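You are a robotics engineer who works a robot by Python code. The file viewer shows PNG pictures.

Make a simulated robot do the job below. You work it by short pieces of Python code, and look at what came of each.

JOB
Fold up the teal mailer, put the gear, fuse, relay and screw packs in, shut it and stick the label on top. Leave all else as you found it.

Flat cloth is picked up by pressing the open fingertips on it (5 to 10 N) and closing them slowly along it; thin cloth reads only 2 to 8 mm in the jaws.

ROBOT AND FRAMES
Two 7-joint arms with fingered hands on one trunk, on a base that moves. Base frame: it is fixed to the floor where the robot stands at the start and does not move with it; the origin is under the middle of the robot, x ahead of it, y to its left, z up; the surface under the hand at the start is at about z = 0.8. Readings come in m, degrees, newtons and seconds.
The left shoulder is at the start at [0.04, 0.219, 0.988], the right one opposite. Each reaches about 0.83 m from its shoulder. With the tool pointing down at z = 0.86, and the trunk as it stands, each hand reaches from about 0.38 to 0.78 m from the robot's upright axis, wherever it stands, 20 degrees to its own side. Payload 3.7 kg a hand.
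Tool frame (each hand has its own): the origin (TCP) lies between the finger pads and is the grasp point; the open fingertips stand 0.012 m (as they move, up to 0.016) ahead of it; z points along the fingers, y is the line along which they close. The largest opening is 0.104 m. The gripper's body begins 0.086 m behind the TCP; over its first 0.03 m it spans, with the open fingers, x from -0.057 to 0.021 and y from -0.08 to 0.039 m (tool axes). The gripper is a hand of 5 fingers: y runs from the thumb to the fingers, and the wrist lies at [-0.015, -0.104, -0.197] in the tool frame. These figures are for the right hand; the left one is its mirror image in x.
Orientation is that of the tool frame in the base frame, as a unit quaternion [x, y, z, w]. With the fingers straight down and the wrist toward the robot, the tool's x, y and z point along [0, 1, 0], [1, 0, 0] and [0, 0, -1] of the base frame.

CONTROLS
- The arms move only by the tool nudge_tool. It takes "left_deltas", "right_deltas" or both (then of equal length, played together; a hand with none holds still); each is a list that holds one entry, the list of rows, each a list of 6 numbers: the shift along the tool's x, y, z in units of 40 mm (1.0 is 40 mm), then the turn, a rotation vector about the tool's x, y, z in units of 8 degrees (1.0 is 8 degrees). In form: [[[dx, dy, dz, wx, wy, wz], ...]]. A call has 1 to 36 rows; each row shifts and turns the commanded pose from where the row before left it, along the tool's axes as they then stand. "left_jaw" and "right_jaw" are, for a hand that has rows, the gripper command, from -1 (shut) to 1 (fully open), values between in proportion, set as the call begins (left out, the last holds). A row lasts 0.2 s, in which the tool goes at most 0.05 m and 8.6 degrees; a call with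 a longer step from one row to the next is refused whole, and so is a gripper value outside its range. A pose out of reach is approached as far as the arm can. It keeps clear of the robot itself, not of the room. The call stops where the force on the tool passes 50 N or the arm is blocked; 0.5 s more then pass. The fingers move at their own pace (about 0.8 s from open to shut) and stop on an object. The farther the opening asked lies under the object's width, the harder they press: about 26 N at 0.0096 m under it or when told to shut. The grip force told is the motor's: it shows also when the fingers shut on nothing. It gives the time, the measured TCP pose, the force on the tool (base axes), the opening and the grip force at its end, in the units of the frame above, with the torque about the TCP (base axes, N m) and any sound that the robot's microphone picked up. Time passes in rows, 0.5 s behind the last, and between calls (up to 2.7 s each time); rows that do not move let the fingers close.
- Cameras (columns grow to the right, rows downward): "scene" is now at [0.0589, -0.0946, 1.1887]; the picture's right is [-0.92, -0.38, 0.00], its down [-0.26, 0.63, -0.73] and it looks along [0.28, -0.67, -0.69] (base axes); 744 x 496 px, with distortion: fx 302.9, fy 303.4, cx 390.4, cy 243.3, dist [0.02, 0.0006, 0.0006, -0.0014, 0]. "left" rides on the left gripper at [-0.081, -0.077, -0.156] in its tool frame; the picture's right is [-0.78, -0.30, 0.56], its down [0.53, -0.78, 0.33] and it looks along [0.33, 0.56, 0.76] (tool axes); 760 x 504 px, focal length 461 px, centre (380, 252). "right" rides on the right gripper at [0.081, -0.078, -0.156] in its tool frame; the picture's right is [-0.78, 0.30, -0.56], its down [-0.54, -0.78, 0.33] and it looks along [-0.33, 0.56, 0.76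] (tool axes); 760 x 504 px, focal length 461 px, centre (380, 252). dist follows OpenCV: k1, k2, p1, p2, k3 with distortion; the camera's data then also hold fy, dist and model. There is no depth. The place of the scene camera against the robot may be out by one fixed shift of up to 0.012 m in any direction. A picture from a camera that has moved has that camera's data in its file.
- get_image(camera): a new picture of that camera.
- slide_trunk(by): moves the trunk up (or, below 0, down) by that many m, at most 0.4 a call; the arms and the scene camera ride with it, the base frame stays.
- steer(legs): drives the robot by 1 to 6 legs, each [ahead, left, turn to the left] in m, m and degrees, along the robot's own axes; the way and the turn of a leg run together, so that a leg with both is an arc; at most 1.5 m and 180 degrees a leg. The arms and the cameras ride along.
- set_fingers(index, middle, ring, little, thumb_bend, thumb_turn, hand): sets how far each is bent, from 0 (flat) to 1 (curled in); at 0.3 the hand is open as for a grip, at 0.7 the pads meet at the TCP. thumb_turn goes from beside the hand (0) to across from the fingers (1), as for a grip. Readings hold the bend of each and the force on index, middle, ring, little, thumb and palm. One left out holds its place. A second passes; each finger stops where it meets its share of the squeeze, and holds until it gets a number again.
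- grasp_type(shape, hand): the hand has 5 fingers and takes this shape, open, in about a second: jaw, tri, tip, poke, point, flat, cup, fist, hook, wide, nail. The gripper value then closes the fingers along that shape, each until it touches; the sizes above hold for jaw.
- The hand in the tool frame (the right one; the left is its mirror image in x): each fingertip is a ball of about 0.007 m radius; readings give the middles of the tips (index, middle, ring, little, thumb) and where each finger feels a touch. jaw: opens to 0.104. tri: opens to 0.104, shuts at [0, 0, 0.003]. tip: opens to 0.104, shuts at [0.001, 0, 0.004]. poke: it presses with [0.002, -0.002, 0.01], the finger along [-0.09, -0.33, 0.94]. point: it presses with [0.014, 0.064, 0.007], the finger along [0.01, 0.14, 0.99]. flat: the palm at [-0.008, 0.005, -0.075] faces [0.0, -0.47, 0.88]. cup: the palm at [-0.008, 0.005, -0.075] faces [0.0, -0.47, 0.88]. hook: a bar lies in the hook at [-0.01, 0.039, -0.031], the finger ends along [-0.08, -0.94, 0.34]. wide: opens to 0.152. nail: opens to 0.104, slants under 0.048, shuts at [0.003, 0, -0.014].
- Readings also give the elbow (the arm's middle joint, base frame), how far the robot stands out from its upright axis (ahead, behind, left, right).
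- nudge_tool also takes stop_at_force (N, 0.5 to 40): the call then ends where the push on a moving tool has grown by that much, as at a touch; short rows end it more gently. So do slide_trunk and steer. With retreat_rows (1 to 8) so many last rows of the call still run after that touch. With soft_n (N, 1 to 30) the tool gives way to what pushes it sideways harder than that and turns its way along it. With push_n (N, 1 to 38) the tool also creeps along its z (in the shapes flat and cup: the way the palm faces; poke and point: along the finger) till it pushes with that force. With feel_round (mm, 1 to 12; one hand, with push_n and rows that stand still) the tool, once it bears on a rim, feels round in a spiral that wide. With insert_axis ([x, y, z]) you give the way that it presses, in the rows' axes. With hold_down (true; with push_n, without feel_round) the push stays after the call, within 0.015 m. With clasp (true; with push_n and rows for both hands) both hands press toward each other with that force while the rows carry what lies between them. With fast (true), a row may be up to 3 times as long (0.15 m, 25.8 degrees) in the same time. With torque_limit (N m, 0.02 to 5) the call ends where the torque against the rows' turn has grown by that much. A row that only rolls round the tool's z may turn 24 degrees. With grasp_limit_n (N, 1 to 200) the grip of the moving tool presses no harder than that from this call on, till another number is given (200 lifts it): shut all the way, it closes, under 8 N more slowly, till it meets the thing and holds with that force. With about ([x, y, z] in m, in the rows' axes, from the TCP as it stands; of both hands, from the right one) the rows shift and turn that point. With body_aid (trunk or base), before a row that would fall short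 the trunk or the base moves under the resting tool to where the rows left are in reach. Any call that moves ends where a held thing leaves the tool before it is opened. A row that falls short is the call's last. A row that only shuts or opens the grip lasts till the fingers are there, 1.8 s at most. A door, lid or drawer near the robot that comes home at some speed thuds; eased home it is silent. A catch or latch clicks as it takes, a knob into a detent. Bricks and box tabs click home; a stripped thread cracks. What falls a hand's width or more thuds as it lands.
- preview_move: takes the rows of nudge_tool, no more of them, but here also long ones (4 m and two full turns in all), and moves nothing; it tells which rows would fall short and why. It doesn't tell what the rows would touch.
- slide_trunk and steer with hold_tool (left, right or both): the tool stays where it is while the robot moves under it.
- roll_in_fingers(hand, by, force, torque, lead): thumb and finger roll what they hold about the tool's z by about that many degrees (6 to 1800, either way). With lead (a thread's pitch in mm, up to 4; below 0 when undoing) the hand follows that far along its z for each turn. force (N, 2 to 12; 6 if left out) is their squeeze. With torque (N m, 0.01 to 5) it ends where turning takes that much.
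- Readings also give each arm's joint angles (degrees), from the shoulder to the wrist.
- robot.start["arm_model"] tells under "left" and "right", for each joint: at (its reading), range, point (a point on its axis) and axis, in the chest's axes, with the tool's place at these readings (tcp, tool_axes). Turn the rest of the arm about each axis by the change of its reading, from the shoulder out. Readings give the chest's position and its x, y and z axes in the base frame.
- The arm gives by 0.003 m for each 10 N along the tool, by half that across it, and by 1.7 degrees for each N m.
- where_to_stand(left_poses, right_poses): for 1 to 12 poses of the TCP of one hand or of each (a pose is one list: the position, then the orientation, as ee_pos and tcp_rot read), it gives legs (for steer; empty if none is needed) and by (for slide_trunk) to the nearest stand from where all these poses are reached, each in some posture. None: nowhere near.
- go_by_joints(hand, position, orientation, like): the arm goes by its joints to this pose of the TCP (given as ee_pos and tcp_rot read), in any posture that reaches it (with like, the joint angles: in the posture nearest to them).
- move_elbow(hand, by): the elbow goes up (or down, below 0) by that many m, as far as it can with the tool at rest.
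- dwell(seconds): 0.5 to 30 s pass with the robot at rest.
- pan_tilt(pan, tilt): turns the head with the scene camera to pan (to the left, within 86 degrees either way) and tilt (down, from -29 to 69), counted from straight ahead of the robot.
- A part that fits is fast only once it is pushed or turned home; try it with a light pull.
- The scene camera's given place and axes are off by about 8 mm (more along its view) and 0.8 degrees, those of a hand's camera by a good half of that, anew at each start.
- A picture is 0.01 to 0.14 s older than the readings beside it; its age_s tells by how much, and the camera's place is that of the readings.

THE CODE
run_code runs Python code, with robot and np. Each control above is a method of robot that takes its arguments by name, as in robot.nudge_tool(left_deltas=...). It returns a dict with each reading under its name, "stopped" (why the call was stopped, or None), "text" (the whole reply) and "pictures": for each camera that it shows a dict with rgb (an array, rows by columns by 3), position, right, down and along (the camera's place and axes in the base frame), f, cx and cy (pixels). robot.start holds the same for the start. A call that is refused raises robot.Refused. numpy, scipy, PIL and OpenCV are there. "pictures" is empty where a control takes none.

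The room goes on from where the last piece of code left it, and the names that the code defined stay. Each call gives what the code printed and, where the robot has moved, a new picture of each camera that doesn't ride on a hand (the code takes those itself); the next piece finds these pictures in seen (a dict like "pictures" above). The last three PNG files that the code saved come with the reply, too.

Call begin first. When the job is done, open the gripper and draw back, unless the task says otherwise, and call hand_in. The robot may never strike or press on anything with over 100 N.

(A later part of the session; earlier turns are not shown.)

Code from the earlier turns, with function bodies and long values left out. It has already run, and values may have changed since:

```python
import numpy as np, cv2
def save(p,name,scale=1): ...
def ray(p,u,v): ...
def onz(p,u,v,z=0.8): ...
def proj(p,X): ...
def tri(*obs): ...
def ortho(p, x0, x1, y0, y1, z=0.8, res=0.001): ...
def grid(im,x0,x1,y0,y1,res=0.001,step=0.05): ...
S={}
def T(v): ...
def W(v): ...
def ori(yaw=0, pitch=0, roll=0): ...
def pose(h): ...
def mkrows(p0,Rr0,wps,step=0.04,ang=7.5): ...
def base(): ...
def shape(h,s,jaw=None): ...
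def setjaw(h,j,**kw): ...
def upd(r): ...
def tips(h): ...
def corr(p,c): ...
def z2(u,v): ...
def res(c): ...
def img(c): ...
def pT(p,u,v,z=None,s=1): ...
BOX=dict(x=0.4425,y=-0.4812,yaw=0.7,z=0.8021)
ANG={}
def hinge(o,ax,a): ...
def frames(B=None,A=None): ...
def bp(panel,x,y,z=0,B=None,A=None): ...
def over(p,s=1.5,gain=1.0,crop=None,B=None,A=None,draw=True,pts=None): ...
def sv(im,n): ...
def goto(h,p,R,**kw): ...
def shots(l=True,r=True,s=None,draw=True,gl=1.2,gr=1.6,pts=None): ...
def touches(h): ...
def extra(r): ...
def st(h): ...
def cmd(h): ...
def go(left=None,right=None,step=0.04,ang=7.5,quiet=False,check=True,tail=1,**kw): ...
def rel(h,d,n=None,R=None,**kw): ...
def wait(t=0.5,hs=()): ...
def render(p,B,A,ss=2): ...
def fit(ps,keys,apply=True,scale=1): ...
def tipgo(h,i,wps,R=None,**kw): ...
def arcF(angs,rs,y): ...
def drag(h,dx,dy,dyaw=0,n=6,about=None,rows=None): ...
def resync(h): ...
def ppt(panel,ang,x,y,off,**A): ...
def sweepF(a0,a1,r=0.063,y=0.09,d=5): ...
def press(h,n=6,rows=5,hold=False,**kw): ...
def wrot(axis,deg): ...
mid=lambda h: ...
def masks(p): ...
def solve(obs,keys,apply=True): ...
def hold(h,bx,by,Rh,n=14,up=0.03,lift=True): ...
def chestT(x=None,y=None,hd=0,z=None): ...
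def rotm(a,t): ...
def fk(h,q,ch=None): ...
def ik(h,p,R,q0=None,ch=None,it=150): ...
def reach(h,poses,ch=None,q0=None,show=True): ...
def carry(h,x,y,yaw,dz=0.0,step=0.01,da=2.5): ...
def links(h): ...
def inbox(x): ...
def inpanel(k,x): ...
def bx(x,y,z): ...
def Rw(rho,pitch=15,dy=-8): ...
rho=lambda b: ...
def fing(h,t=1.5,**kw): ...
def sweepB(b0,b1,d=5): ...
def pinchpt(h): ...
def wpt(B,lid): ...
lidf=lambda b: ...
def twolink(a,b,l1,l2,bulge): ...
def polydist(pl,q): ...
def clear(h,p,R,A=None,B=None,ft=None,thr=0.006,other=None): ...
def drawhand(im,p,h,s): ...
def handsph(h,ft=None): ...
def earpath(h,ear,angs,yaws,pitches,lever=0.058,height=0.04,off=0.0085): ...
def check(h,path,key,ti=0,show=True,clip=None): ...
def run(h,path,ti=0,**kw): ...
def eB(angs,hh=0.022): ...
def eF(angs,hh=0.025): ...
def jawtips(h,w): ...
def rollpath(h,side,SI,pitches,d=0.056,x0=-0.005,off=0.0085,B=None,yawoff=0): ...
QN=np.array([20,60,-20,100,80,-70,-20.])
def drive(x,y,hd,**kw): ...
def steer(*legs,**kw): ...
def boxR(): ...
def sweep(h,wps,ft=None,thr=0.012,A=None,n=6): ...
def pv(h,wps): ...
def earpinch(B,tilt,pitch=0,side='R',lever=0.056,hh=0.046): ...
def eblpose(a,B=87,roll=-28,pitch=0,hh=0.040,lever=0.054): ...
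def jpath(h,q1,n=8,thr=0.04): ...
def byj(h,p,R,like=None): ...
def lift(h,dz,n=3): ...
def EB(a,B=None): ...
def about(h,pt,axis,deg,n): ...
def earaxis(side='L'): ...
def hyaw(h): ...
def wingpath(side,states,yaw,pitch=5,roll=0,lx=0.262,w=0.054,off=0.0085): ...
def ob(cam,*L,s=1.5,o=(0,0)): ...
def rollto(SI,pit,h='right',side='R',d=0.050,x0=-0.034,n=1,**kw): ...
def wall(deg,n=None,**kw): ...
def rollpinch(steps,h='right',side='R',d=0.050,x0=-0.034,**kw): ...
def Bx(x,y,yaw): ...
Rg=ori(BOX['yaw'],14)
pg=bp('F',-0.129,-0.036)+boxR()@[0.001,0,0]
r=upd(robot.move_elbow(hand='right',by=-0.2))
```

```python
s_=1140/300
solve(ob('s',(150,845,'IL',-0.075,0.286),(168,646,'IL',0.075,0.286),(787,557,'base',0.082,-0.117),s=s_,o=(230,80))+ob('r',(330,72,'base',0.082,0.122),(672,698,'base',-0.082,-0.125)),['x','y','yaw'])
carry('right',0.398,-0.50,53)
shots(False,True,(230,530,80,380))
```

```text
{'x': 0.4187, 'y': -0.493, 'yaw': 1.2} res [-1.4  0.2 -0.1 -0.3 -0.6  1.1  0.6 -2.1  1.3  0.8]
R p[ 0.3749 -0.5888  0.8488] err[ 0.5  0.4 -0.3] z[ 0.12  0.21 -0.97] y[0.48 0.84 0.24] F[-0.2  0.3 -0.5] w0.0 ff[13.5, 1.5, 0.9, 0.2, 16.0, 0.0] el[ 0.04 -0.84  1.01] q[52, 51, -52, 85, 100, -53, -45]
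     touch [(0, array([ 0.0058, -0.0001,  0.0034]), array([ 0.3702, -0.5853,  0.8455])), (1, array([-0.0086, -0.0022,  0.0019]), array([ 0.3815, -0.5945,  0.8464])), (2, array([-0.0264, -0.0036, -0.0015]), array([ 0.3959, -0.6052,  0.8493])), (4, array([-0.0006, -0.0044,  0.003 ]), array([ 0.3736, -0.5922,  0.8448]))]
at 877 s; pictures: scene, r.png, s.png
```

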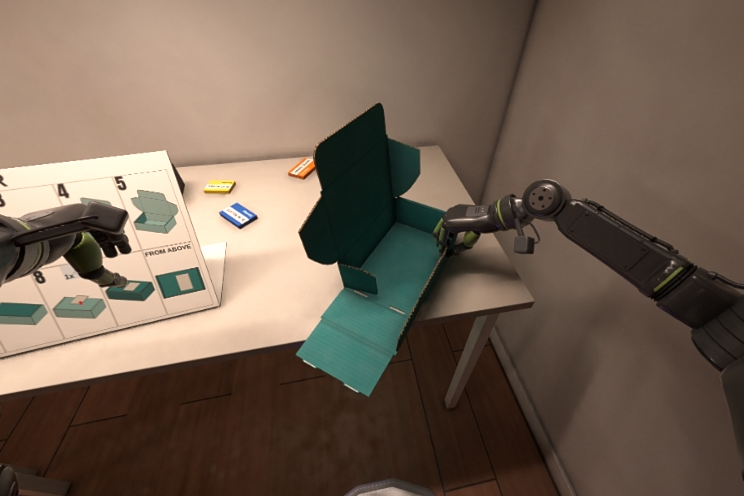

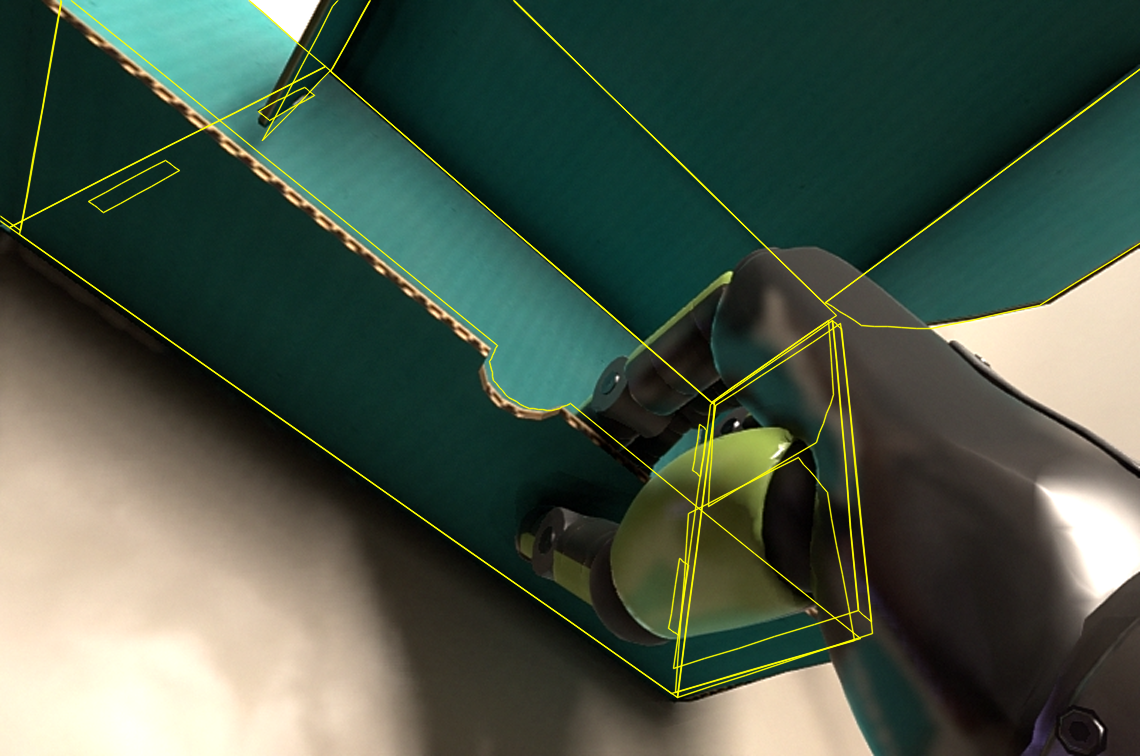

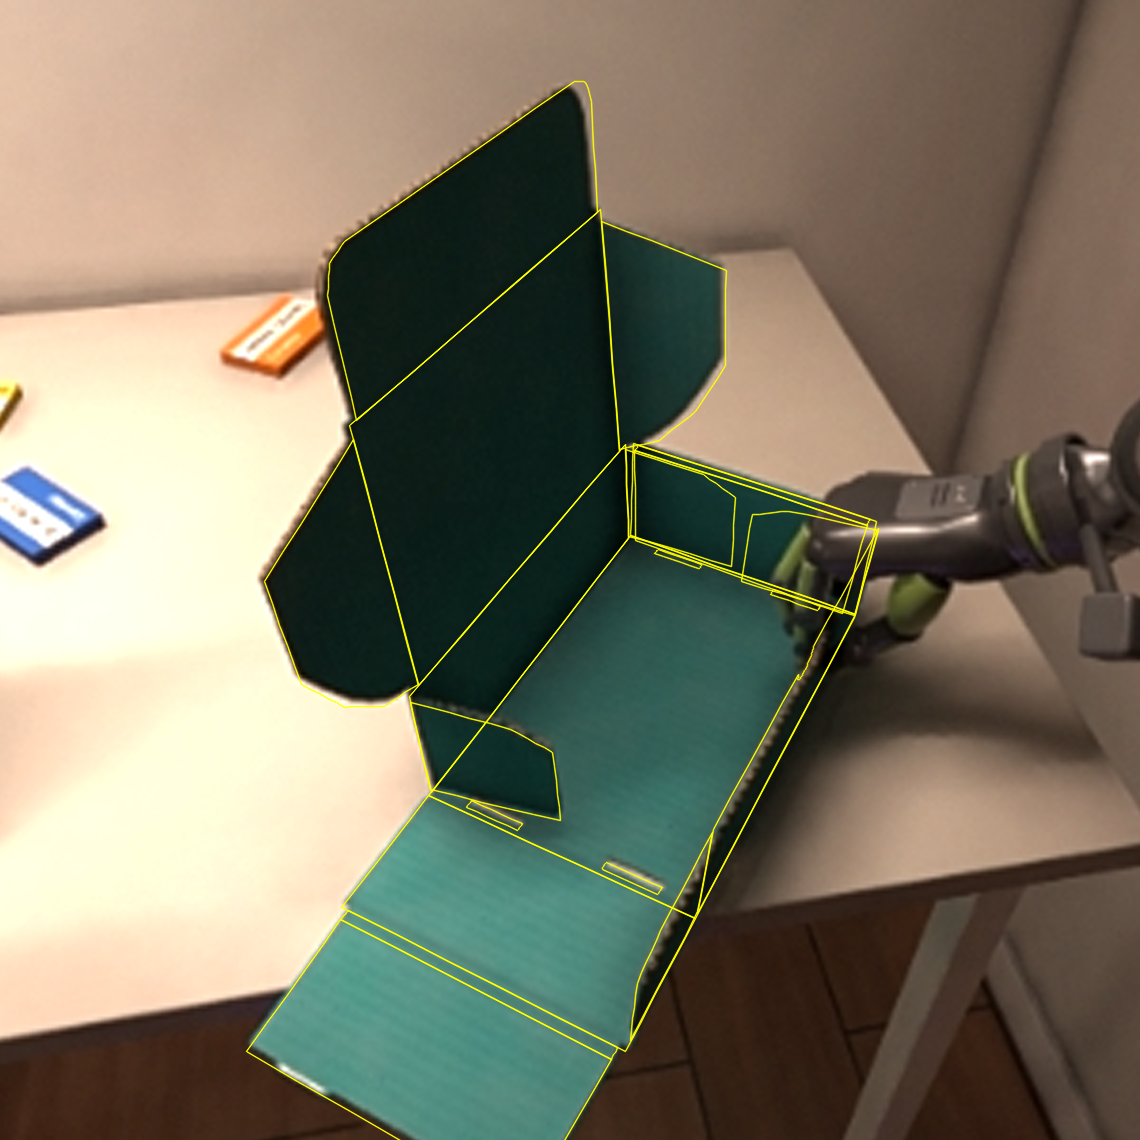

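```python
ANG['F']=86
shape('left','point');wait(0.5);print(S['left_fingertips'])
Rh=ori(BOX['yaw'],5);ph=bx(-0.002,-0.042,0.0125)
print('hold',clear('right',ph,Rh,ft=jawtips('right',0.066),thr=0.02));reach('right',[(ph,Rh)])
angs=[-14,0,15,30,45,60,75,90,105,120,132,141]
for y0,y1 in ((55,95),(70,100),(85,105)):
    path=earpath('left','eFL',angs,np.linspace(y0,y1,len(angs)),np.linspace(14,20,len(angs)),lever=0.06,height=0.025)
    print(y0,y1)
    t=np.array(S['left_fingertips'][0]);q=QN
    for p,R,a in path[::2]+path[-1:]:
        q,e,pts=ik('left',p-R@t,R,q)
        print(a,'ik%.3f'%e,np.round(q).astype(int),'wr',np.round(pts[5],2),clear('left',p-R@t,R,{'eFL':max(a,0)},other=(ph,Rh)))
```

```text
[[-0.0138, 0.0622, 0.0006], [0.0103, -0.0072, -0.0581], [0.0247, -0.0095, -0.062], [0.037, -0.0095, -0.0671], [-0.0185, 0.0312, -0.0268]]
hold {'f2/base': 4, 'th/base': -5, 'f0/base': 1, 'f1/base': 0, 'table:th': -2}
   r err0.000 [ 61  35 -62  72  83 -53 -28] el [ 0.11 -0.77  1.  ] wr [ 0.37 -0.63  1.  ]
55 95
-14 ik0.000 [  11   -4  -73  120  -40 -104   54] wr [-0.02 -0.44  0.98] {}
15 ik0.000 [ 13   6 -68 128 -31 -98  49] wr [ 0.   -0.39  0.98] {'f0/eFL': 0}
45 ik0.000 [ 16  14 -62 130 -19 -89  46] wr [ 0.04 -0.35  0.97] {'f0/eFL': 0}
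75 ik0.000 [ 20  19 -58 127  -6 -79  41] wr [ 0.08 -0.32  0.97] {'f0/eFL': 0}
105 ik0.000 [ 26  21 -56 122   4 -69  36] wr [ 0.12 -0.31  0.97] {'f0/eFL': 1}
132 ik0.000 [ 30  21 -57 115  12 -61  31] wr [ 0.15 -0.31  0.96] {'f0/eFL': 1}
141 ik0.000 [ 32  22 -58 113  16 -57  28] wr [ 0.16 -0.31  0.96] {'f0/eFL': 1}
70 100
-14 ik0.000 [ 10   4 -67 128 -27 -93  42] wr [-0.   -0.39  0.98] {}
15 ik0.000 [ 12  13 -62 132 -17 -87  39] wr [ 0.02 -0.34  0.98] {'f0/eFL': 0}
45 ik0.000 [ 15  20 -56 132  -5 -79  36] wr [ 0.06 -0.31  0.97] {'f0/eFL': 0}
75 ik0.000 [ 20  23 -53 127   6 -70  31] wr [ 0.1  -0.29  0.97] {'f0/eFL': 0}
105 ik0.000 [ 26  24 -52 120  15 -63  26] wr [ 0.14 -0.29  0.97] {'f0/eFL': 1}
132 ik0.000 [ 30  22 -54 113  21 -57  21] wr [ 0.17 -0.3   0.96] {'f0/eFL': 1}
141 ik0.000 [ 32  22 -55 111  25 -54  18] wr [ 0.18 -0.3   0.96] {'f0/eFL': 0}
85 105
-14 ik0.000 [ 11  12 -59 132  -9 -83  30] wr [ 0.03 -0.34  0.98] {}
15 ik0.000 [ 13  19 -54 134   0 -77  28] wr [ 0.05 -0.3   0.98] {'f0/eFL': -3}
45 ik0.000 [ 17  25 -50 131  11 -70  24] wr [ 0.08 -0.28  0.97] {'f0/eFL': 0}
75 ik0.000 [ 22  27 -48 125  20 -63  19] wr [ 0.12 -0.27  0.97] {'f0/eFL': 0}
105 ik0.000 [ 27  25 -49 117  27 -58  14] wr [ 0.16 -0.27  0.97] {'f0/eFL': 1}
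132 ik0.000 [ 30  23 -51 111  31 -54  10] wr [ 0.19 -0.28  0.96] {'f0/eFL': 1}
141 ik0.000 [ 32  22 -51 109  33 -52   8] wr [ 0.19 -0.29  0.96] {'f0/eFL': 1, 'f2/eBL': 1, 'f3/eBL': 2, 'f1/eBL': 6}
at 880 s; pictures: scene
```

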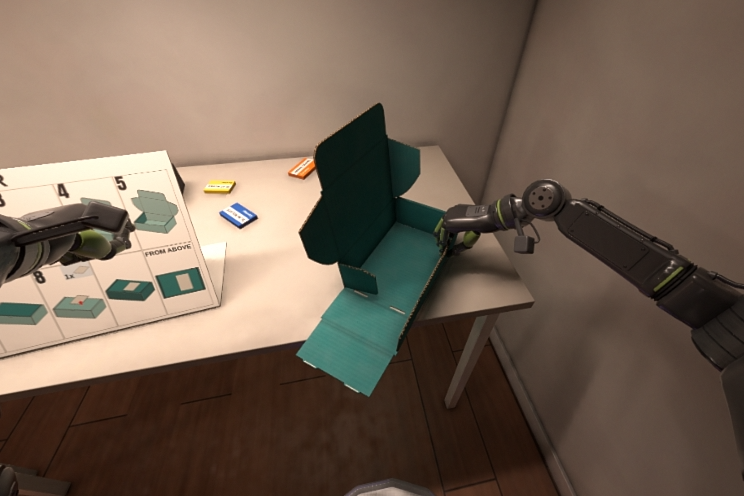

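```python
setjaw('right',2*0.04/0.104-1,grasp_limit_n=200)
lift('right',0.075)
steer([-0.06,0,0],[0,0,8])
r=upd(robot.pan_tilt(pan=-18,tilt=47))
st('left');st('right')
shots(False,True,(230,530,80,380))
```

```text
R p[ 0.376  -0.59    0.9242] z[ 0.12  0.21 -0.97] y[0.48 0.84 0.24] F[ 0.2 -0.5  0.3] w0.0393 ff[0.0, 0.0, 0.0, 0.0, 0.0, 0.1] el[ 0.05 -0.84  1.03] q[60, 53, -50, 89, 100, -61, -37]
base [-0.2322 -0.3815] 7.9 chest z 1.1191 [0.612, 0.37, 0.475, 0.54]
L p[ 0.1829 -0.0031  1.0003] z[ 0.19  0.08 -0.98] y[0.9  0.39 0.21] F[-0.1  0.2 -0.7] w0.096 ff[0.1, 0.0, 0.1, 0.0, 0.1, 0.0] el[-0.08  0.05  0.92] q[36, 35, -3, 130, 25, -114, 31]
R p[ 0.3391 -0.5124  0.9244] z[ 0.09  0.23 -0.97] y[0.36 0.9  0.25] F[ 0.7 -0.2 -0.3] w0.0393 ff[0.0, 0.0, 0.0, 0.0, 0.0, 0.0] el[ 0.05 -0.81  1.02] q[60, 53, -50, 89, 100, -61, -37]
at 885 s; pictures: scene, r.png, s.png
```

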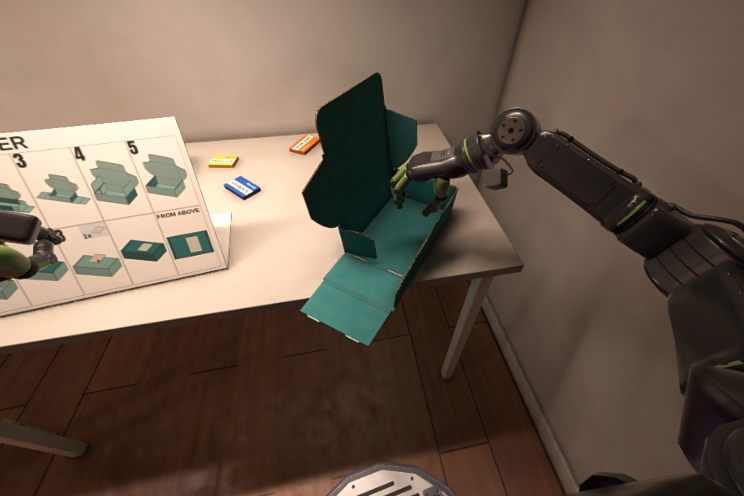

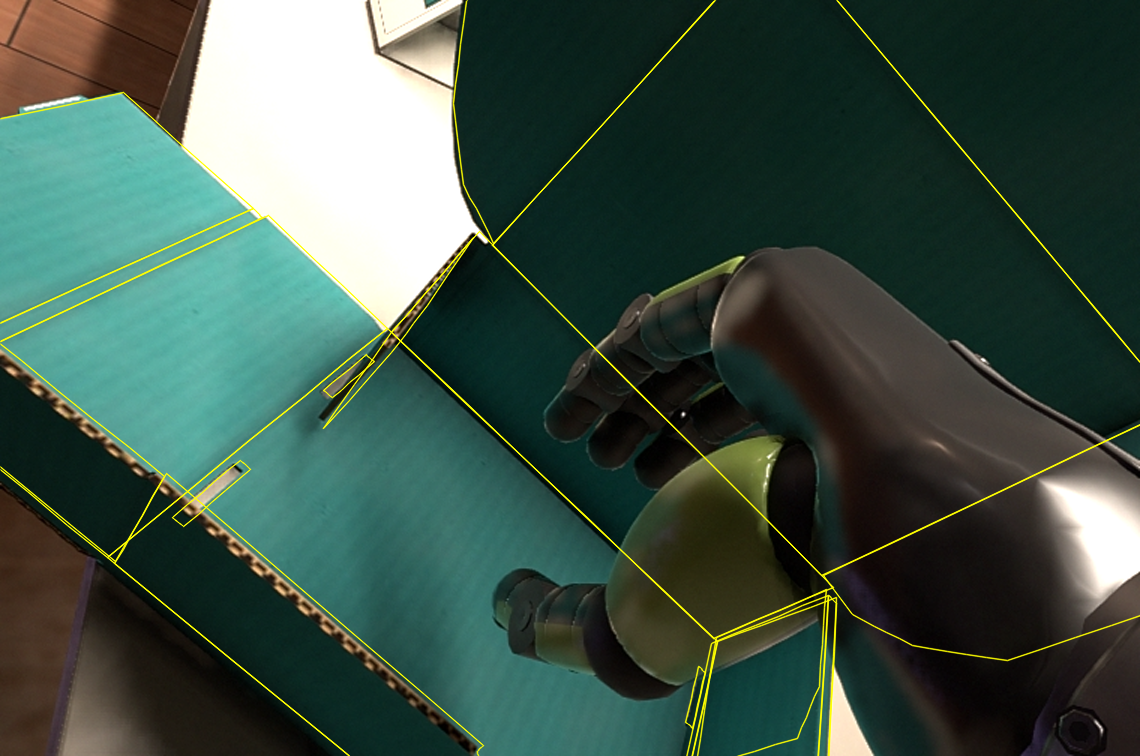

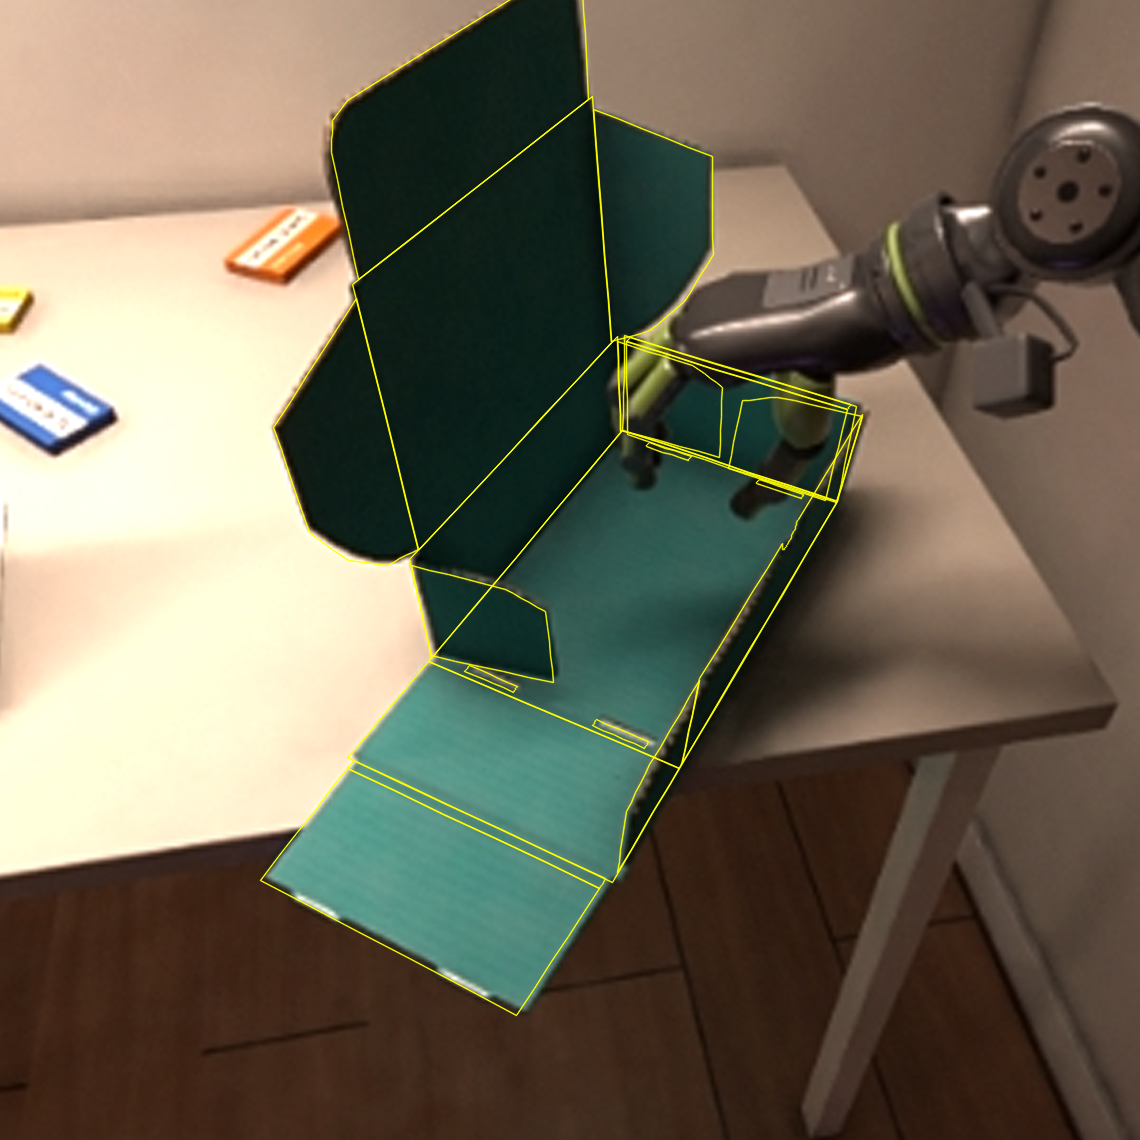

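```python
ANG['F']=85
setjaw('right',2*0.066/0.104-1);wait(0.5);print(S['right_fingertips'])
Rh=ori(BOX['yaw'],2);ph=bx(-0.002,-0.042,0.022)
w=[(ph+[0,0,0.095],Rh),(ph,Rh)]
print(pv('right',w),sweep('right',w,thr=0.012))
go(right=w)
path=earpath('left','eFL',angs,np.linspace(64,98,len(angs)),np.linspace(14,20,len(angs)),lever=0.06,height=0.025)
t=np.array(S['left_fingertips'][0]);p0,R0_,_=path[0]
w=[(np.array([0.22,-0.2,0.92])-ori(0,12)@t,ori(0,12)),(np.array([0.15,-0.40,0.90])-R0_@t,R0_),(p0+[-0.015,0,0.07]-R0_@t,R0_),(p0-R0_@t,R0_)]
print(pv('left',w),sweep('left',w,thr=0.015))
print(pv('left',w+[(p-R@t,R,1) for p,R,a in path]))
```

```text
[[0.0062, 0.0401, 0.0044], [-0.0107, 0.0403, 0.0042], [-0.027, 0.0398, 0.0], [-0.0418, 0.0426, -0.0115], [-0.0004, -0.0403, 0.003]]
every row is in reach {'th/base': (10, 1), 'f0/base': (11, 1), 'f1/base': (11, 1)}
R p[ 0.433  -0.5273  0.8235] err[ 2.6 -0.5 -0.6] z[ 0.02  0.02 -1.  ] y[0.6  0.8  0.03] F[-0.2 -0.6  0.1] w0.0639 ff[0.1, 0.1, 0.0, 0.1, 0.1, 0.0] el[ 0.1  -0.74  1.02] q[65, 37, -59, 61, 85, -58, -33]
every row is in reach {'f0/eFL': (13, 3)}
every row is in reach
at 888 s; pictures: scene
```

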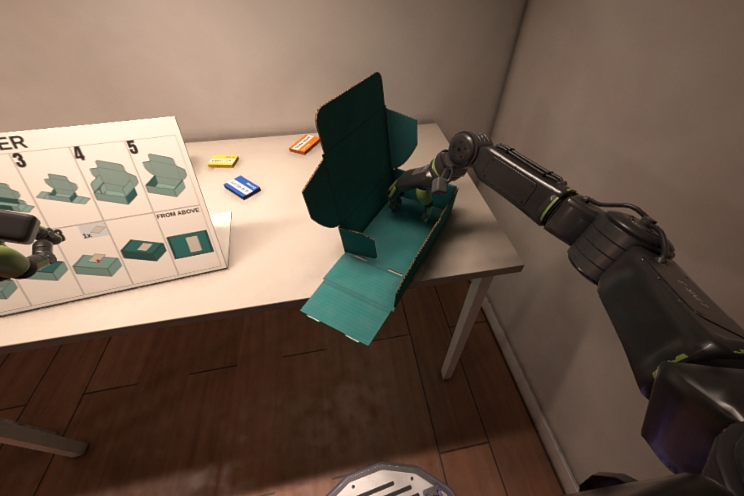

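```python
go(left=w)
rel('right',[0,0,-0.008],2,quiet=True)
press('right',15,6,hold=True)
shots(True,True,(230,530,80,380))
```

```text
L p[ 0.1354 -0.4515  0.8091] err[ 0.7  1.5 -1.5] z[ 0.24 -0.05 -0.97] y[ 0.95 -0.18  0.25] F[ 0.6 -0.1 -0.2] w0.096 ff[0.1, 0.0, 0.0, 0.0, 0.0, 0.0] el[-0.04 -0.14  0.86] q[36, 2, -78, 116, -10, -96, 62]
R p[ 0.4329 -0.5263  0.8148] z[ 0.01  0.02 -1.  ] y[0.6  0.8  0.02] F[ 0.2  1.4 15.6] w0.0698 ff[0.1, 0.0, 0.0, 0.0, 16.5, 0.0] el[ 0.1  -0.73  1.01] q[64, 36, -59, 58, 85, -58, -34]
     touch [(4, array([ 0.0045, -0.0468,  0.0117]), array([ 0.4012, -0.5607,  0.8021]))]
at 896 s; pictures: scene, l.png, r.png, s.png
```

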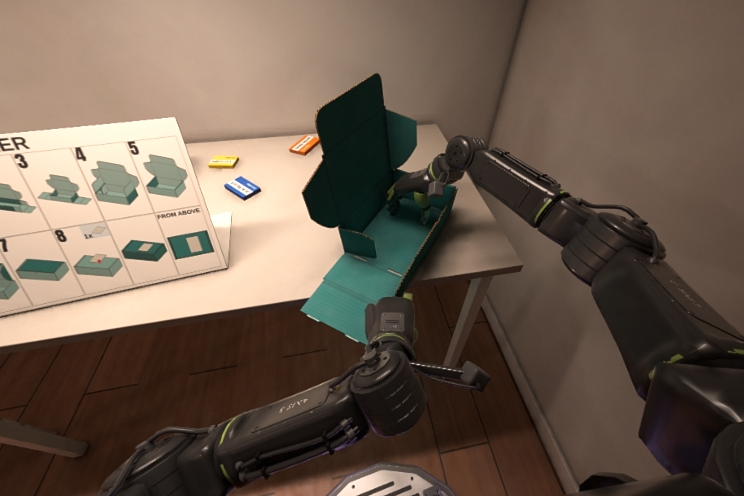

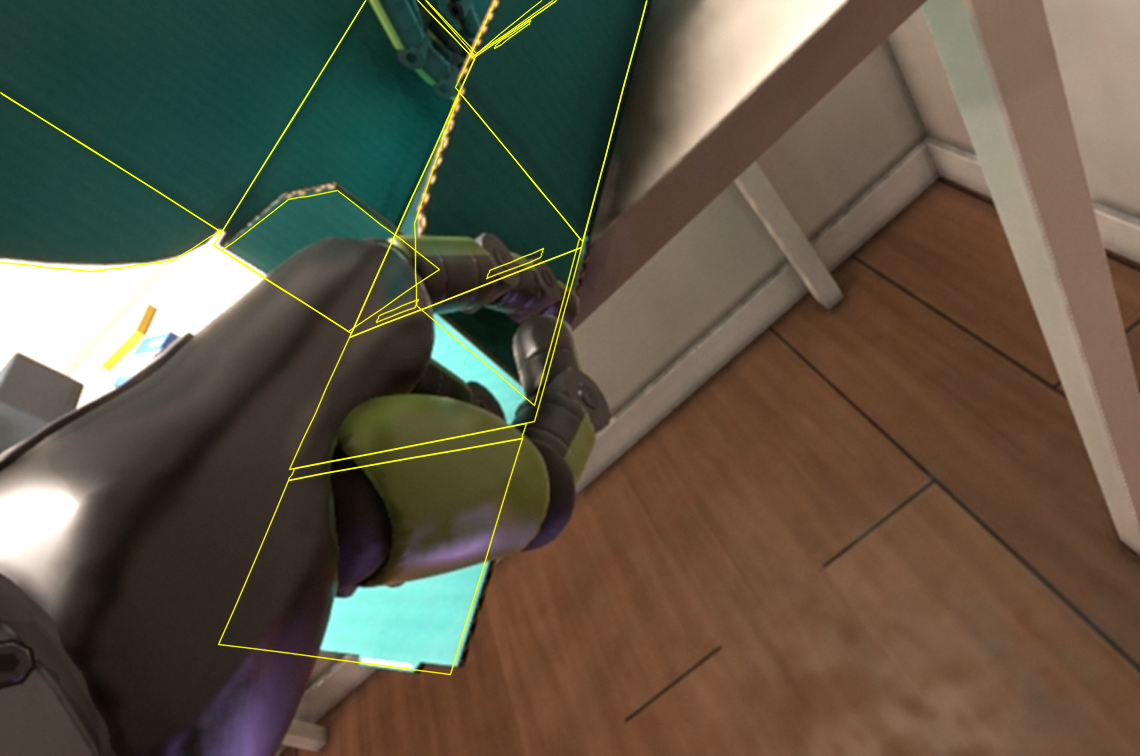

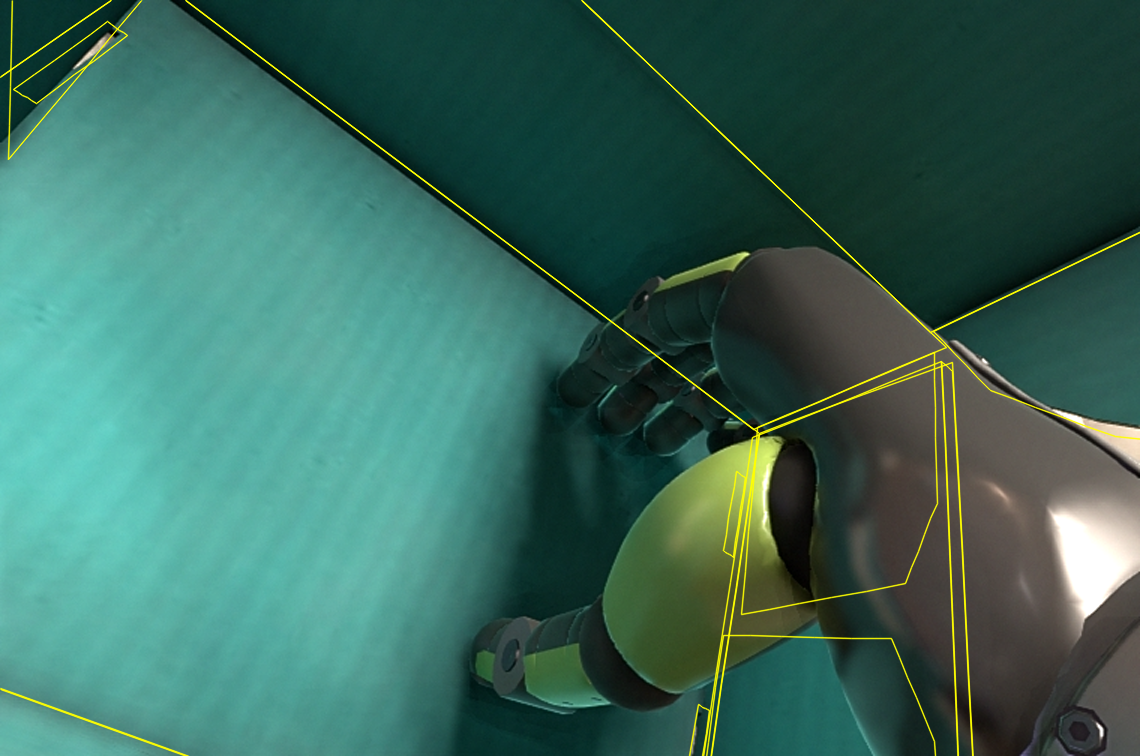

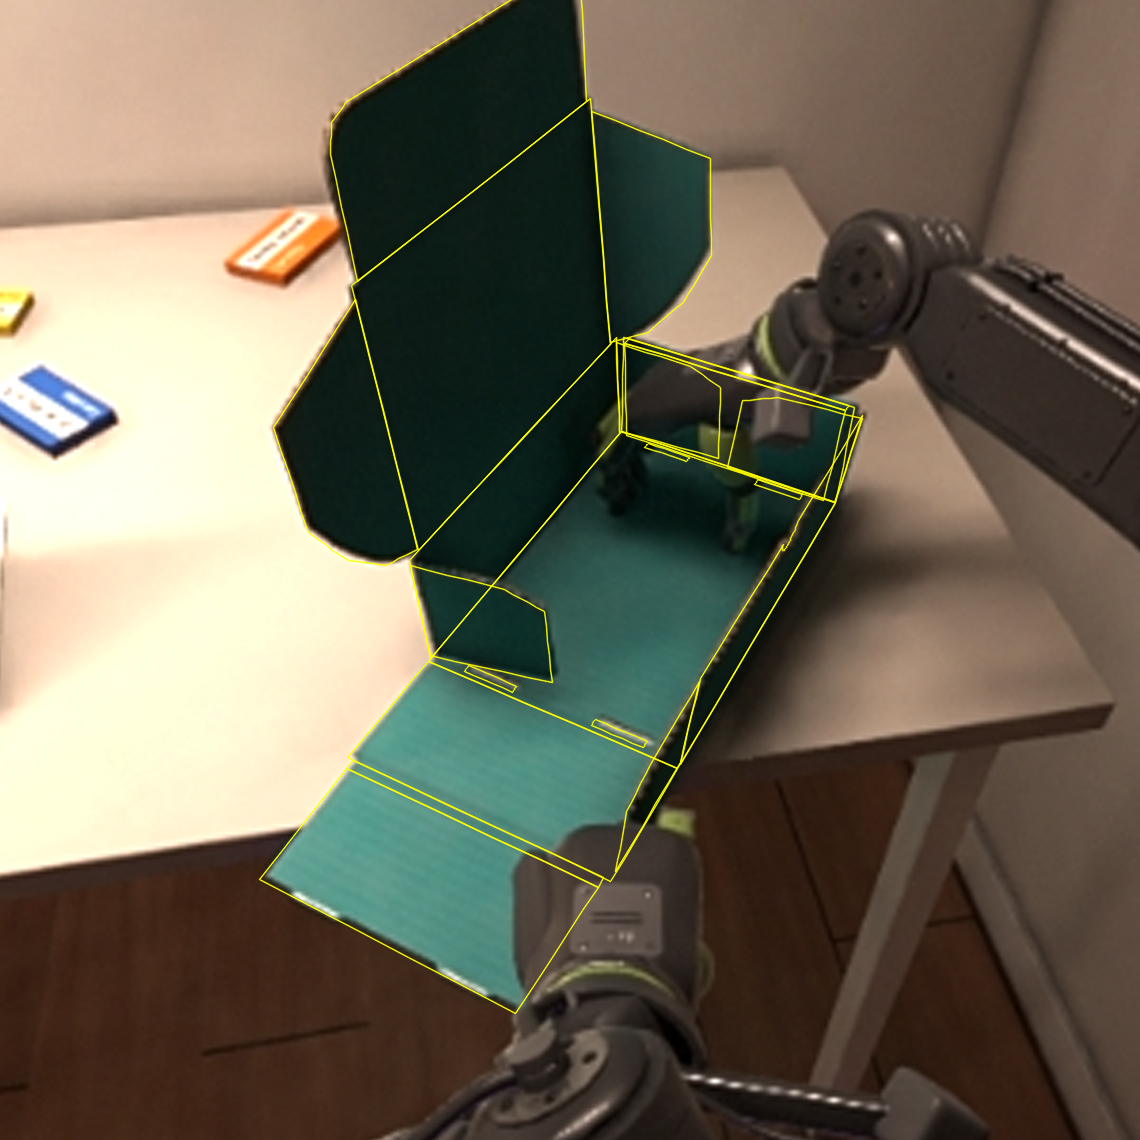

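```python
p,R=pose('right')
th=p+R@np.array(S['right_fingertips'][4])
R2=ori(BOX['yaw'],-3.0);p2=th-R2@np.array(S['right_fingertips'][4])
go(right=[(p2,R2,3),(p2,R2,3)],push_n=15,hold_down=True)
```

```text
R p[ 0.435  -0.5269  0.8147] z[-0.   -0.01 -1.  ] y[ 0.6   0.8  -0.01] F[-2.5 -1.7 16. ] w0.065 ff[6.3, 9.9, 0.1, 0.1, 0.0, 0.1] el[ 0.11 -0.72  1.01] q[65, 34, -60, 56, 84, -60, -34]
     touch [(0, array([0.0102, 0.0432, 0.012 ]), array([ 0.4527, -0.4863,  0.8023])), (1, array([-0.009 ,  0.0394,  0.0123]), array([ 0.4658, -0.5009,  0.8021]))]
at 898 s; pictures: scene
```

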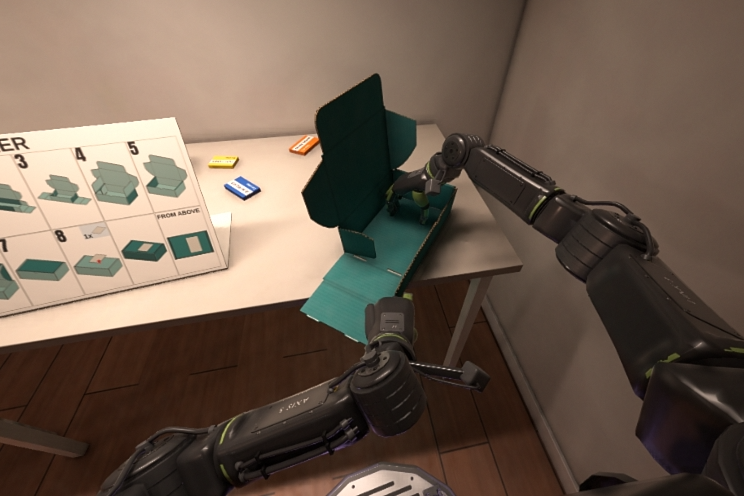

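```python
r=run('left',path[1:8],stop_at_force=6)
if not r['stopped']:
    r=run('left',path[8:],stop_at_force=6)
ANG['eFL']=141
st('right')
shots(True,False,(230,530,80,380))
```

```text
L p[ 0.2393 -0.3966  0.8127] err[ 2.8  0.7 -1.1] z[ 0.26 -0.16 -0.95] y[ 0.8  -0.52  0.31] F[0.8 1.1 1.1] w0.0003 ff[0.7, 0.0, 0.0, 0.0, 0.0, 0.1] el[-0.01 -0.04  0.92] q[47, 20, -70, 107, 18, -58, 42]
     touch [(0, array([-0.0174,  0.0692,  0.0054]), array([ 0.2866, -0.4478,  0.8286]))]
     tip [ 0.2824 -0.4404  0.832 ]
L p[ 0.2796 -0.4315  0.8066] err[ 2.5  0.5 -2.6] z[ 0.24 -0.25 -0.94] y[ 0.67 -0.66  0.35] F[0.5 2.6 0.1] w0.0003 ff[1.5, 0.1, 0.1, 0.0, 0.1, 0.0] el[ 0.02 -0.05  0.94] q[55, 16, -75, 92, 34, -41, 26]
     touch [(0, array([-0.0178,  0.0693,  0.0048]), array([ 0.3143, -0.4911,  0.8262]))]
     tip [ 0.312  -0.4827  0.8286]
R p[ 0.4349 -0.5269  0.8148] z[-0.   -0.01 -1.  ] y[ 0.6   0.8  -0.01] F[-4.9 -3.9 15.6] w0.0655 ff[0.1, 15.5, 0.0, 0.1, 0.1, 0.0] el[ 0.11 -0.72  1.01] q[66, 35, -60, 57, 84, -60, -34]
     touch [(1, array([-0.0082,  0.0398,  0.0116]), array([ 0.4652, -0.5001,  0.8028]))]
at 907 s; pictures: scene, l.png, s.png
```

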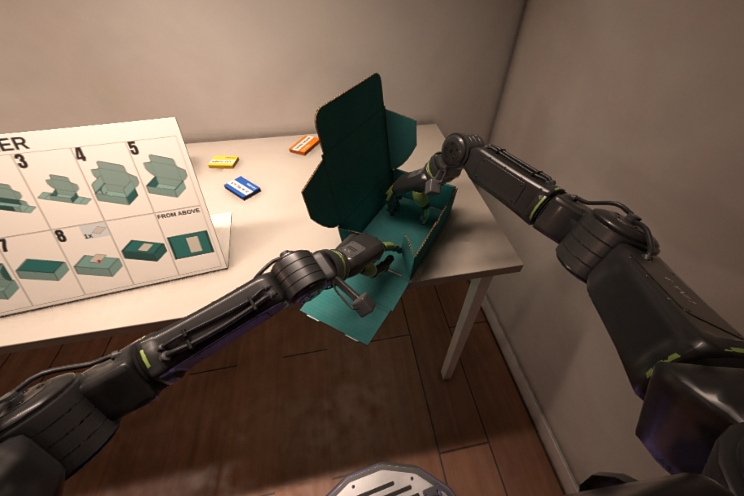

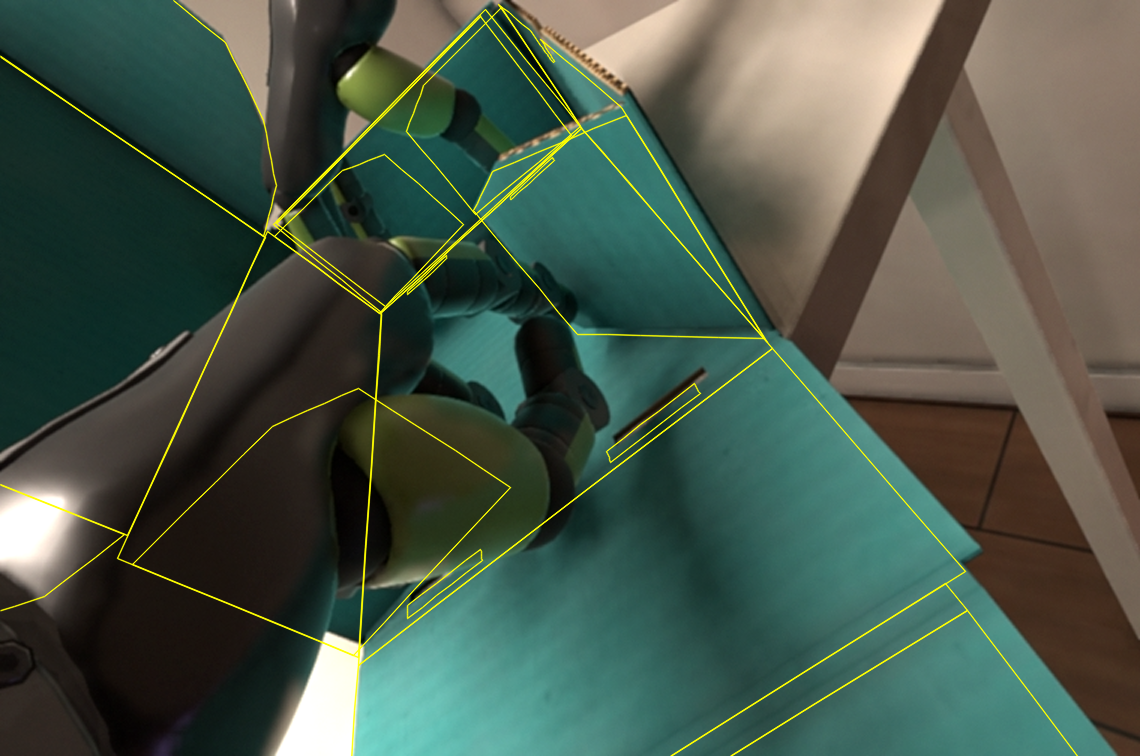

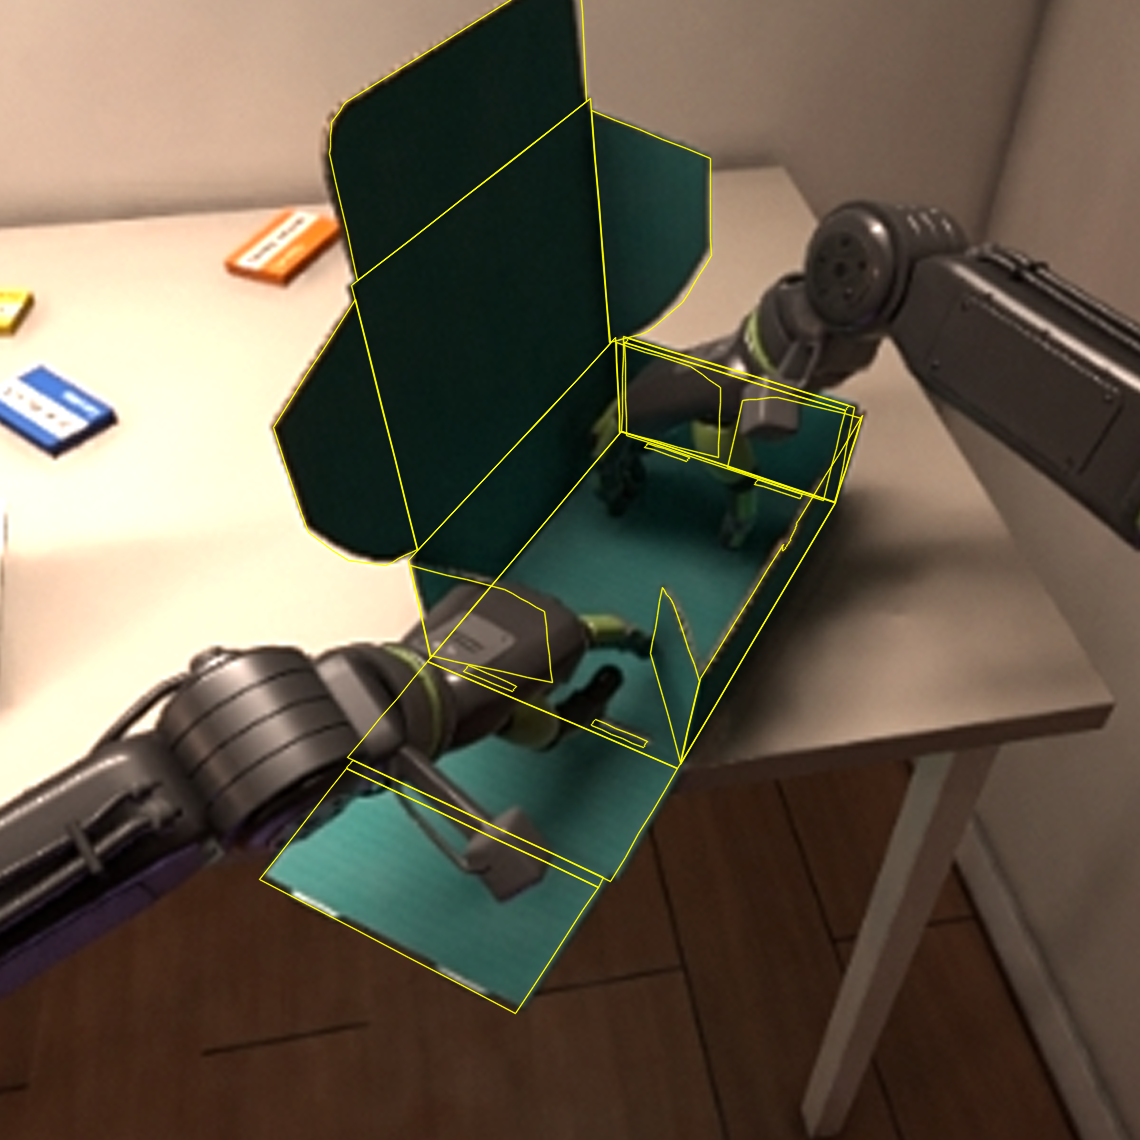

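```python
run('left',path[5:-1][::-1])
ANG['eFL']=96
p,R=cmd('left')
w=[(p+boxR()@[0,0.04,0.02],R),(p+boxR()@[-0.01,0.08,0.06],R)]
print(sweep('left',w,thr=0.01))
go(left=w)
shots(True,False,(230,530,80,380))
```

```text
L p[ 0.201  -0.3943  0.8118] err[ 0.3  0.1 -1.1] z[ 0.26 -0.13 -0.96] y[ 0.86 -0.42  0.29] F[-0.4  0.3 -0.2] w0.0003 ff[0.0, 0.0, 0.0, 0.0, 0.0, 0.1] el[-0.03 -0.05  0.9 ] q[43, 19, -71, 115, 10, -70, 49]
     tip [ 0.2487 -0.4335  0.8301]
{}
L p[ 0.1323 -0.3539  0.872 ] err[ 1.5  0.4 -0.9] z[ 0.26 -0.13 -0.96] y[ 0.86 -0.42  0.29] F[-0.2 -0.1  0.1] w0.0003 ff[0.0, 0.1, 0.0, 0.0, 0.0, 0.0] el[-0.04 -0.    0.91] q[43, 27, -68, 136, 13, -84, 51]
at 911 s; pictures: scene, l.png, s.png
```

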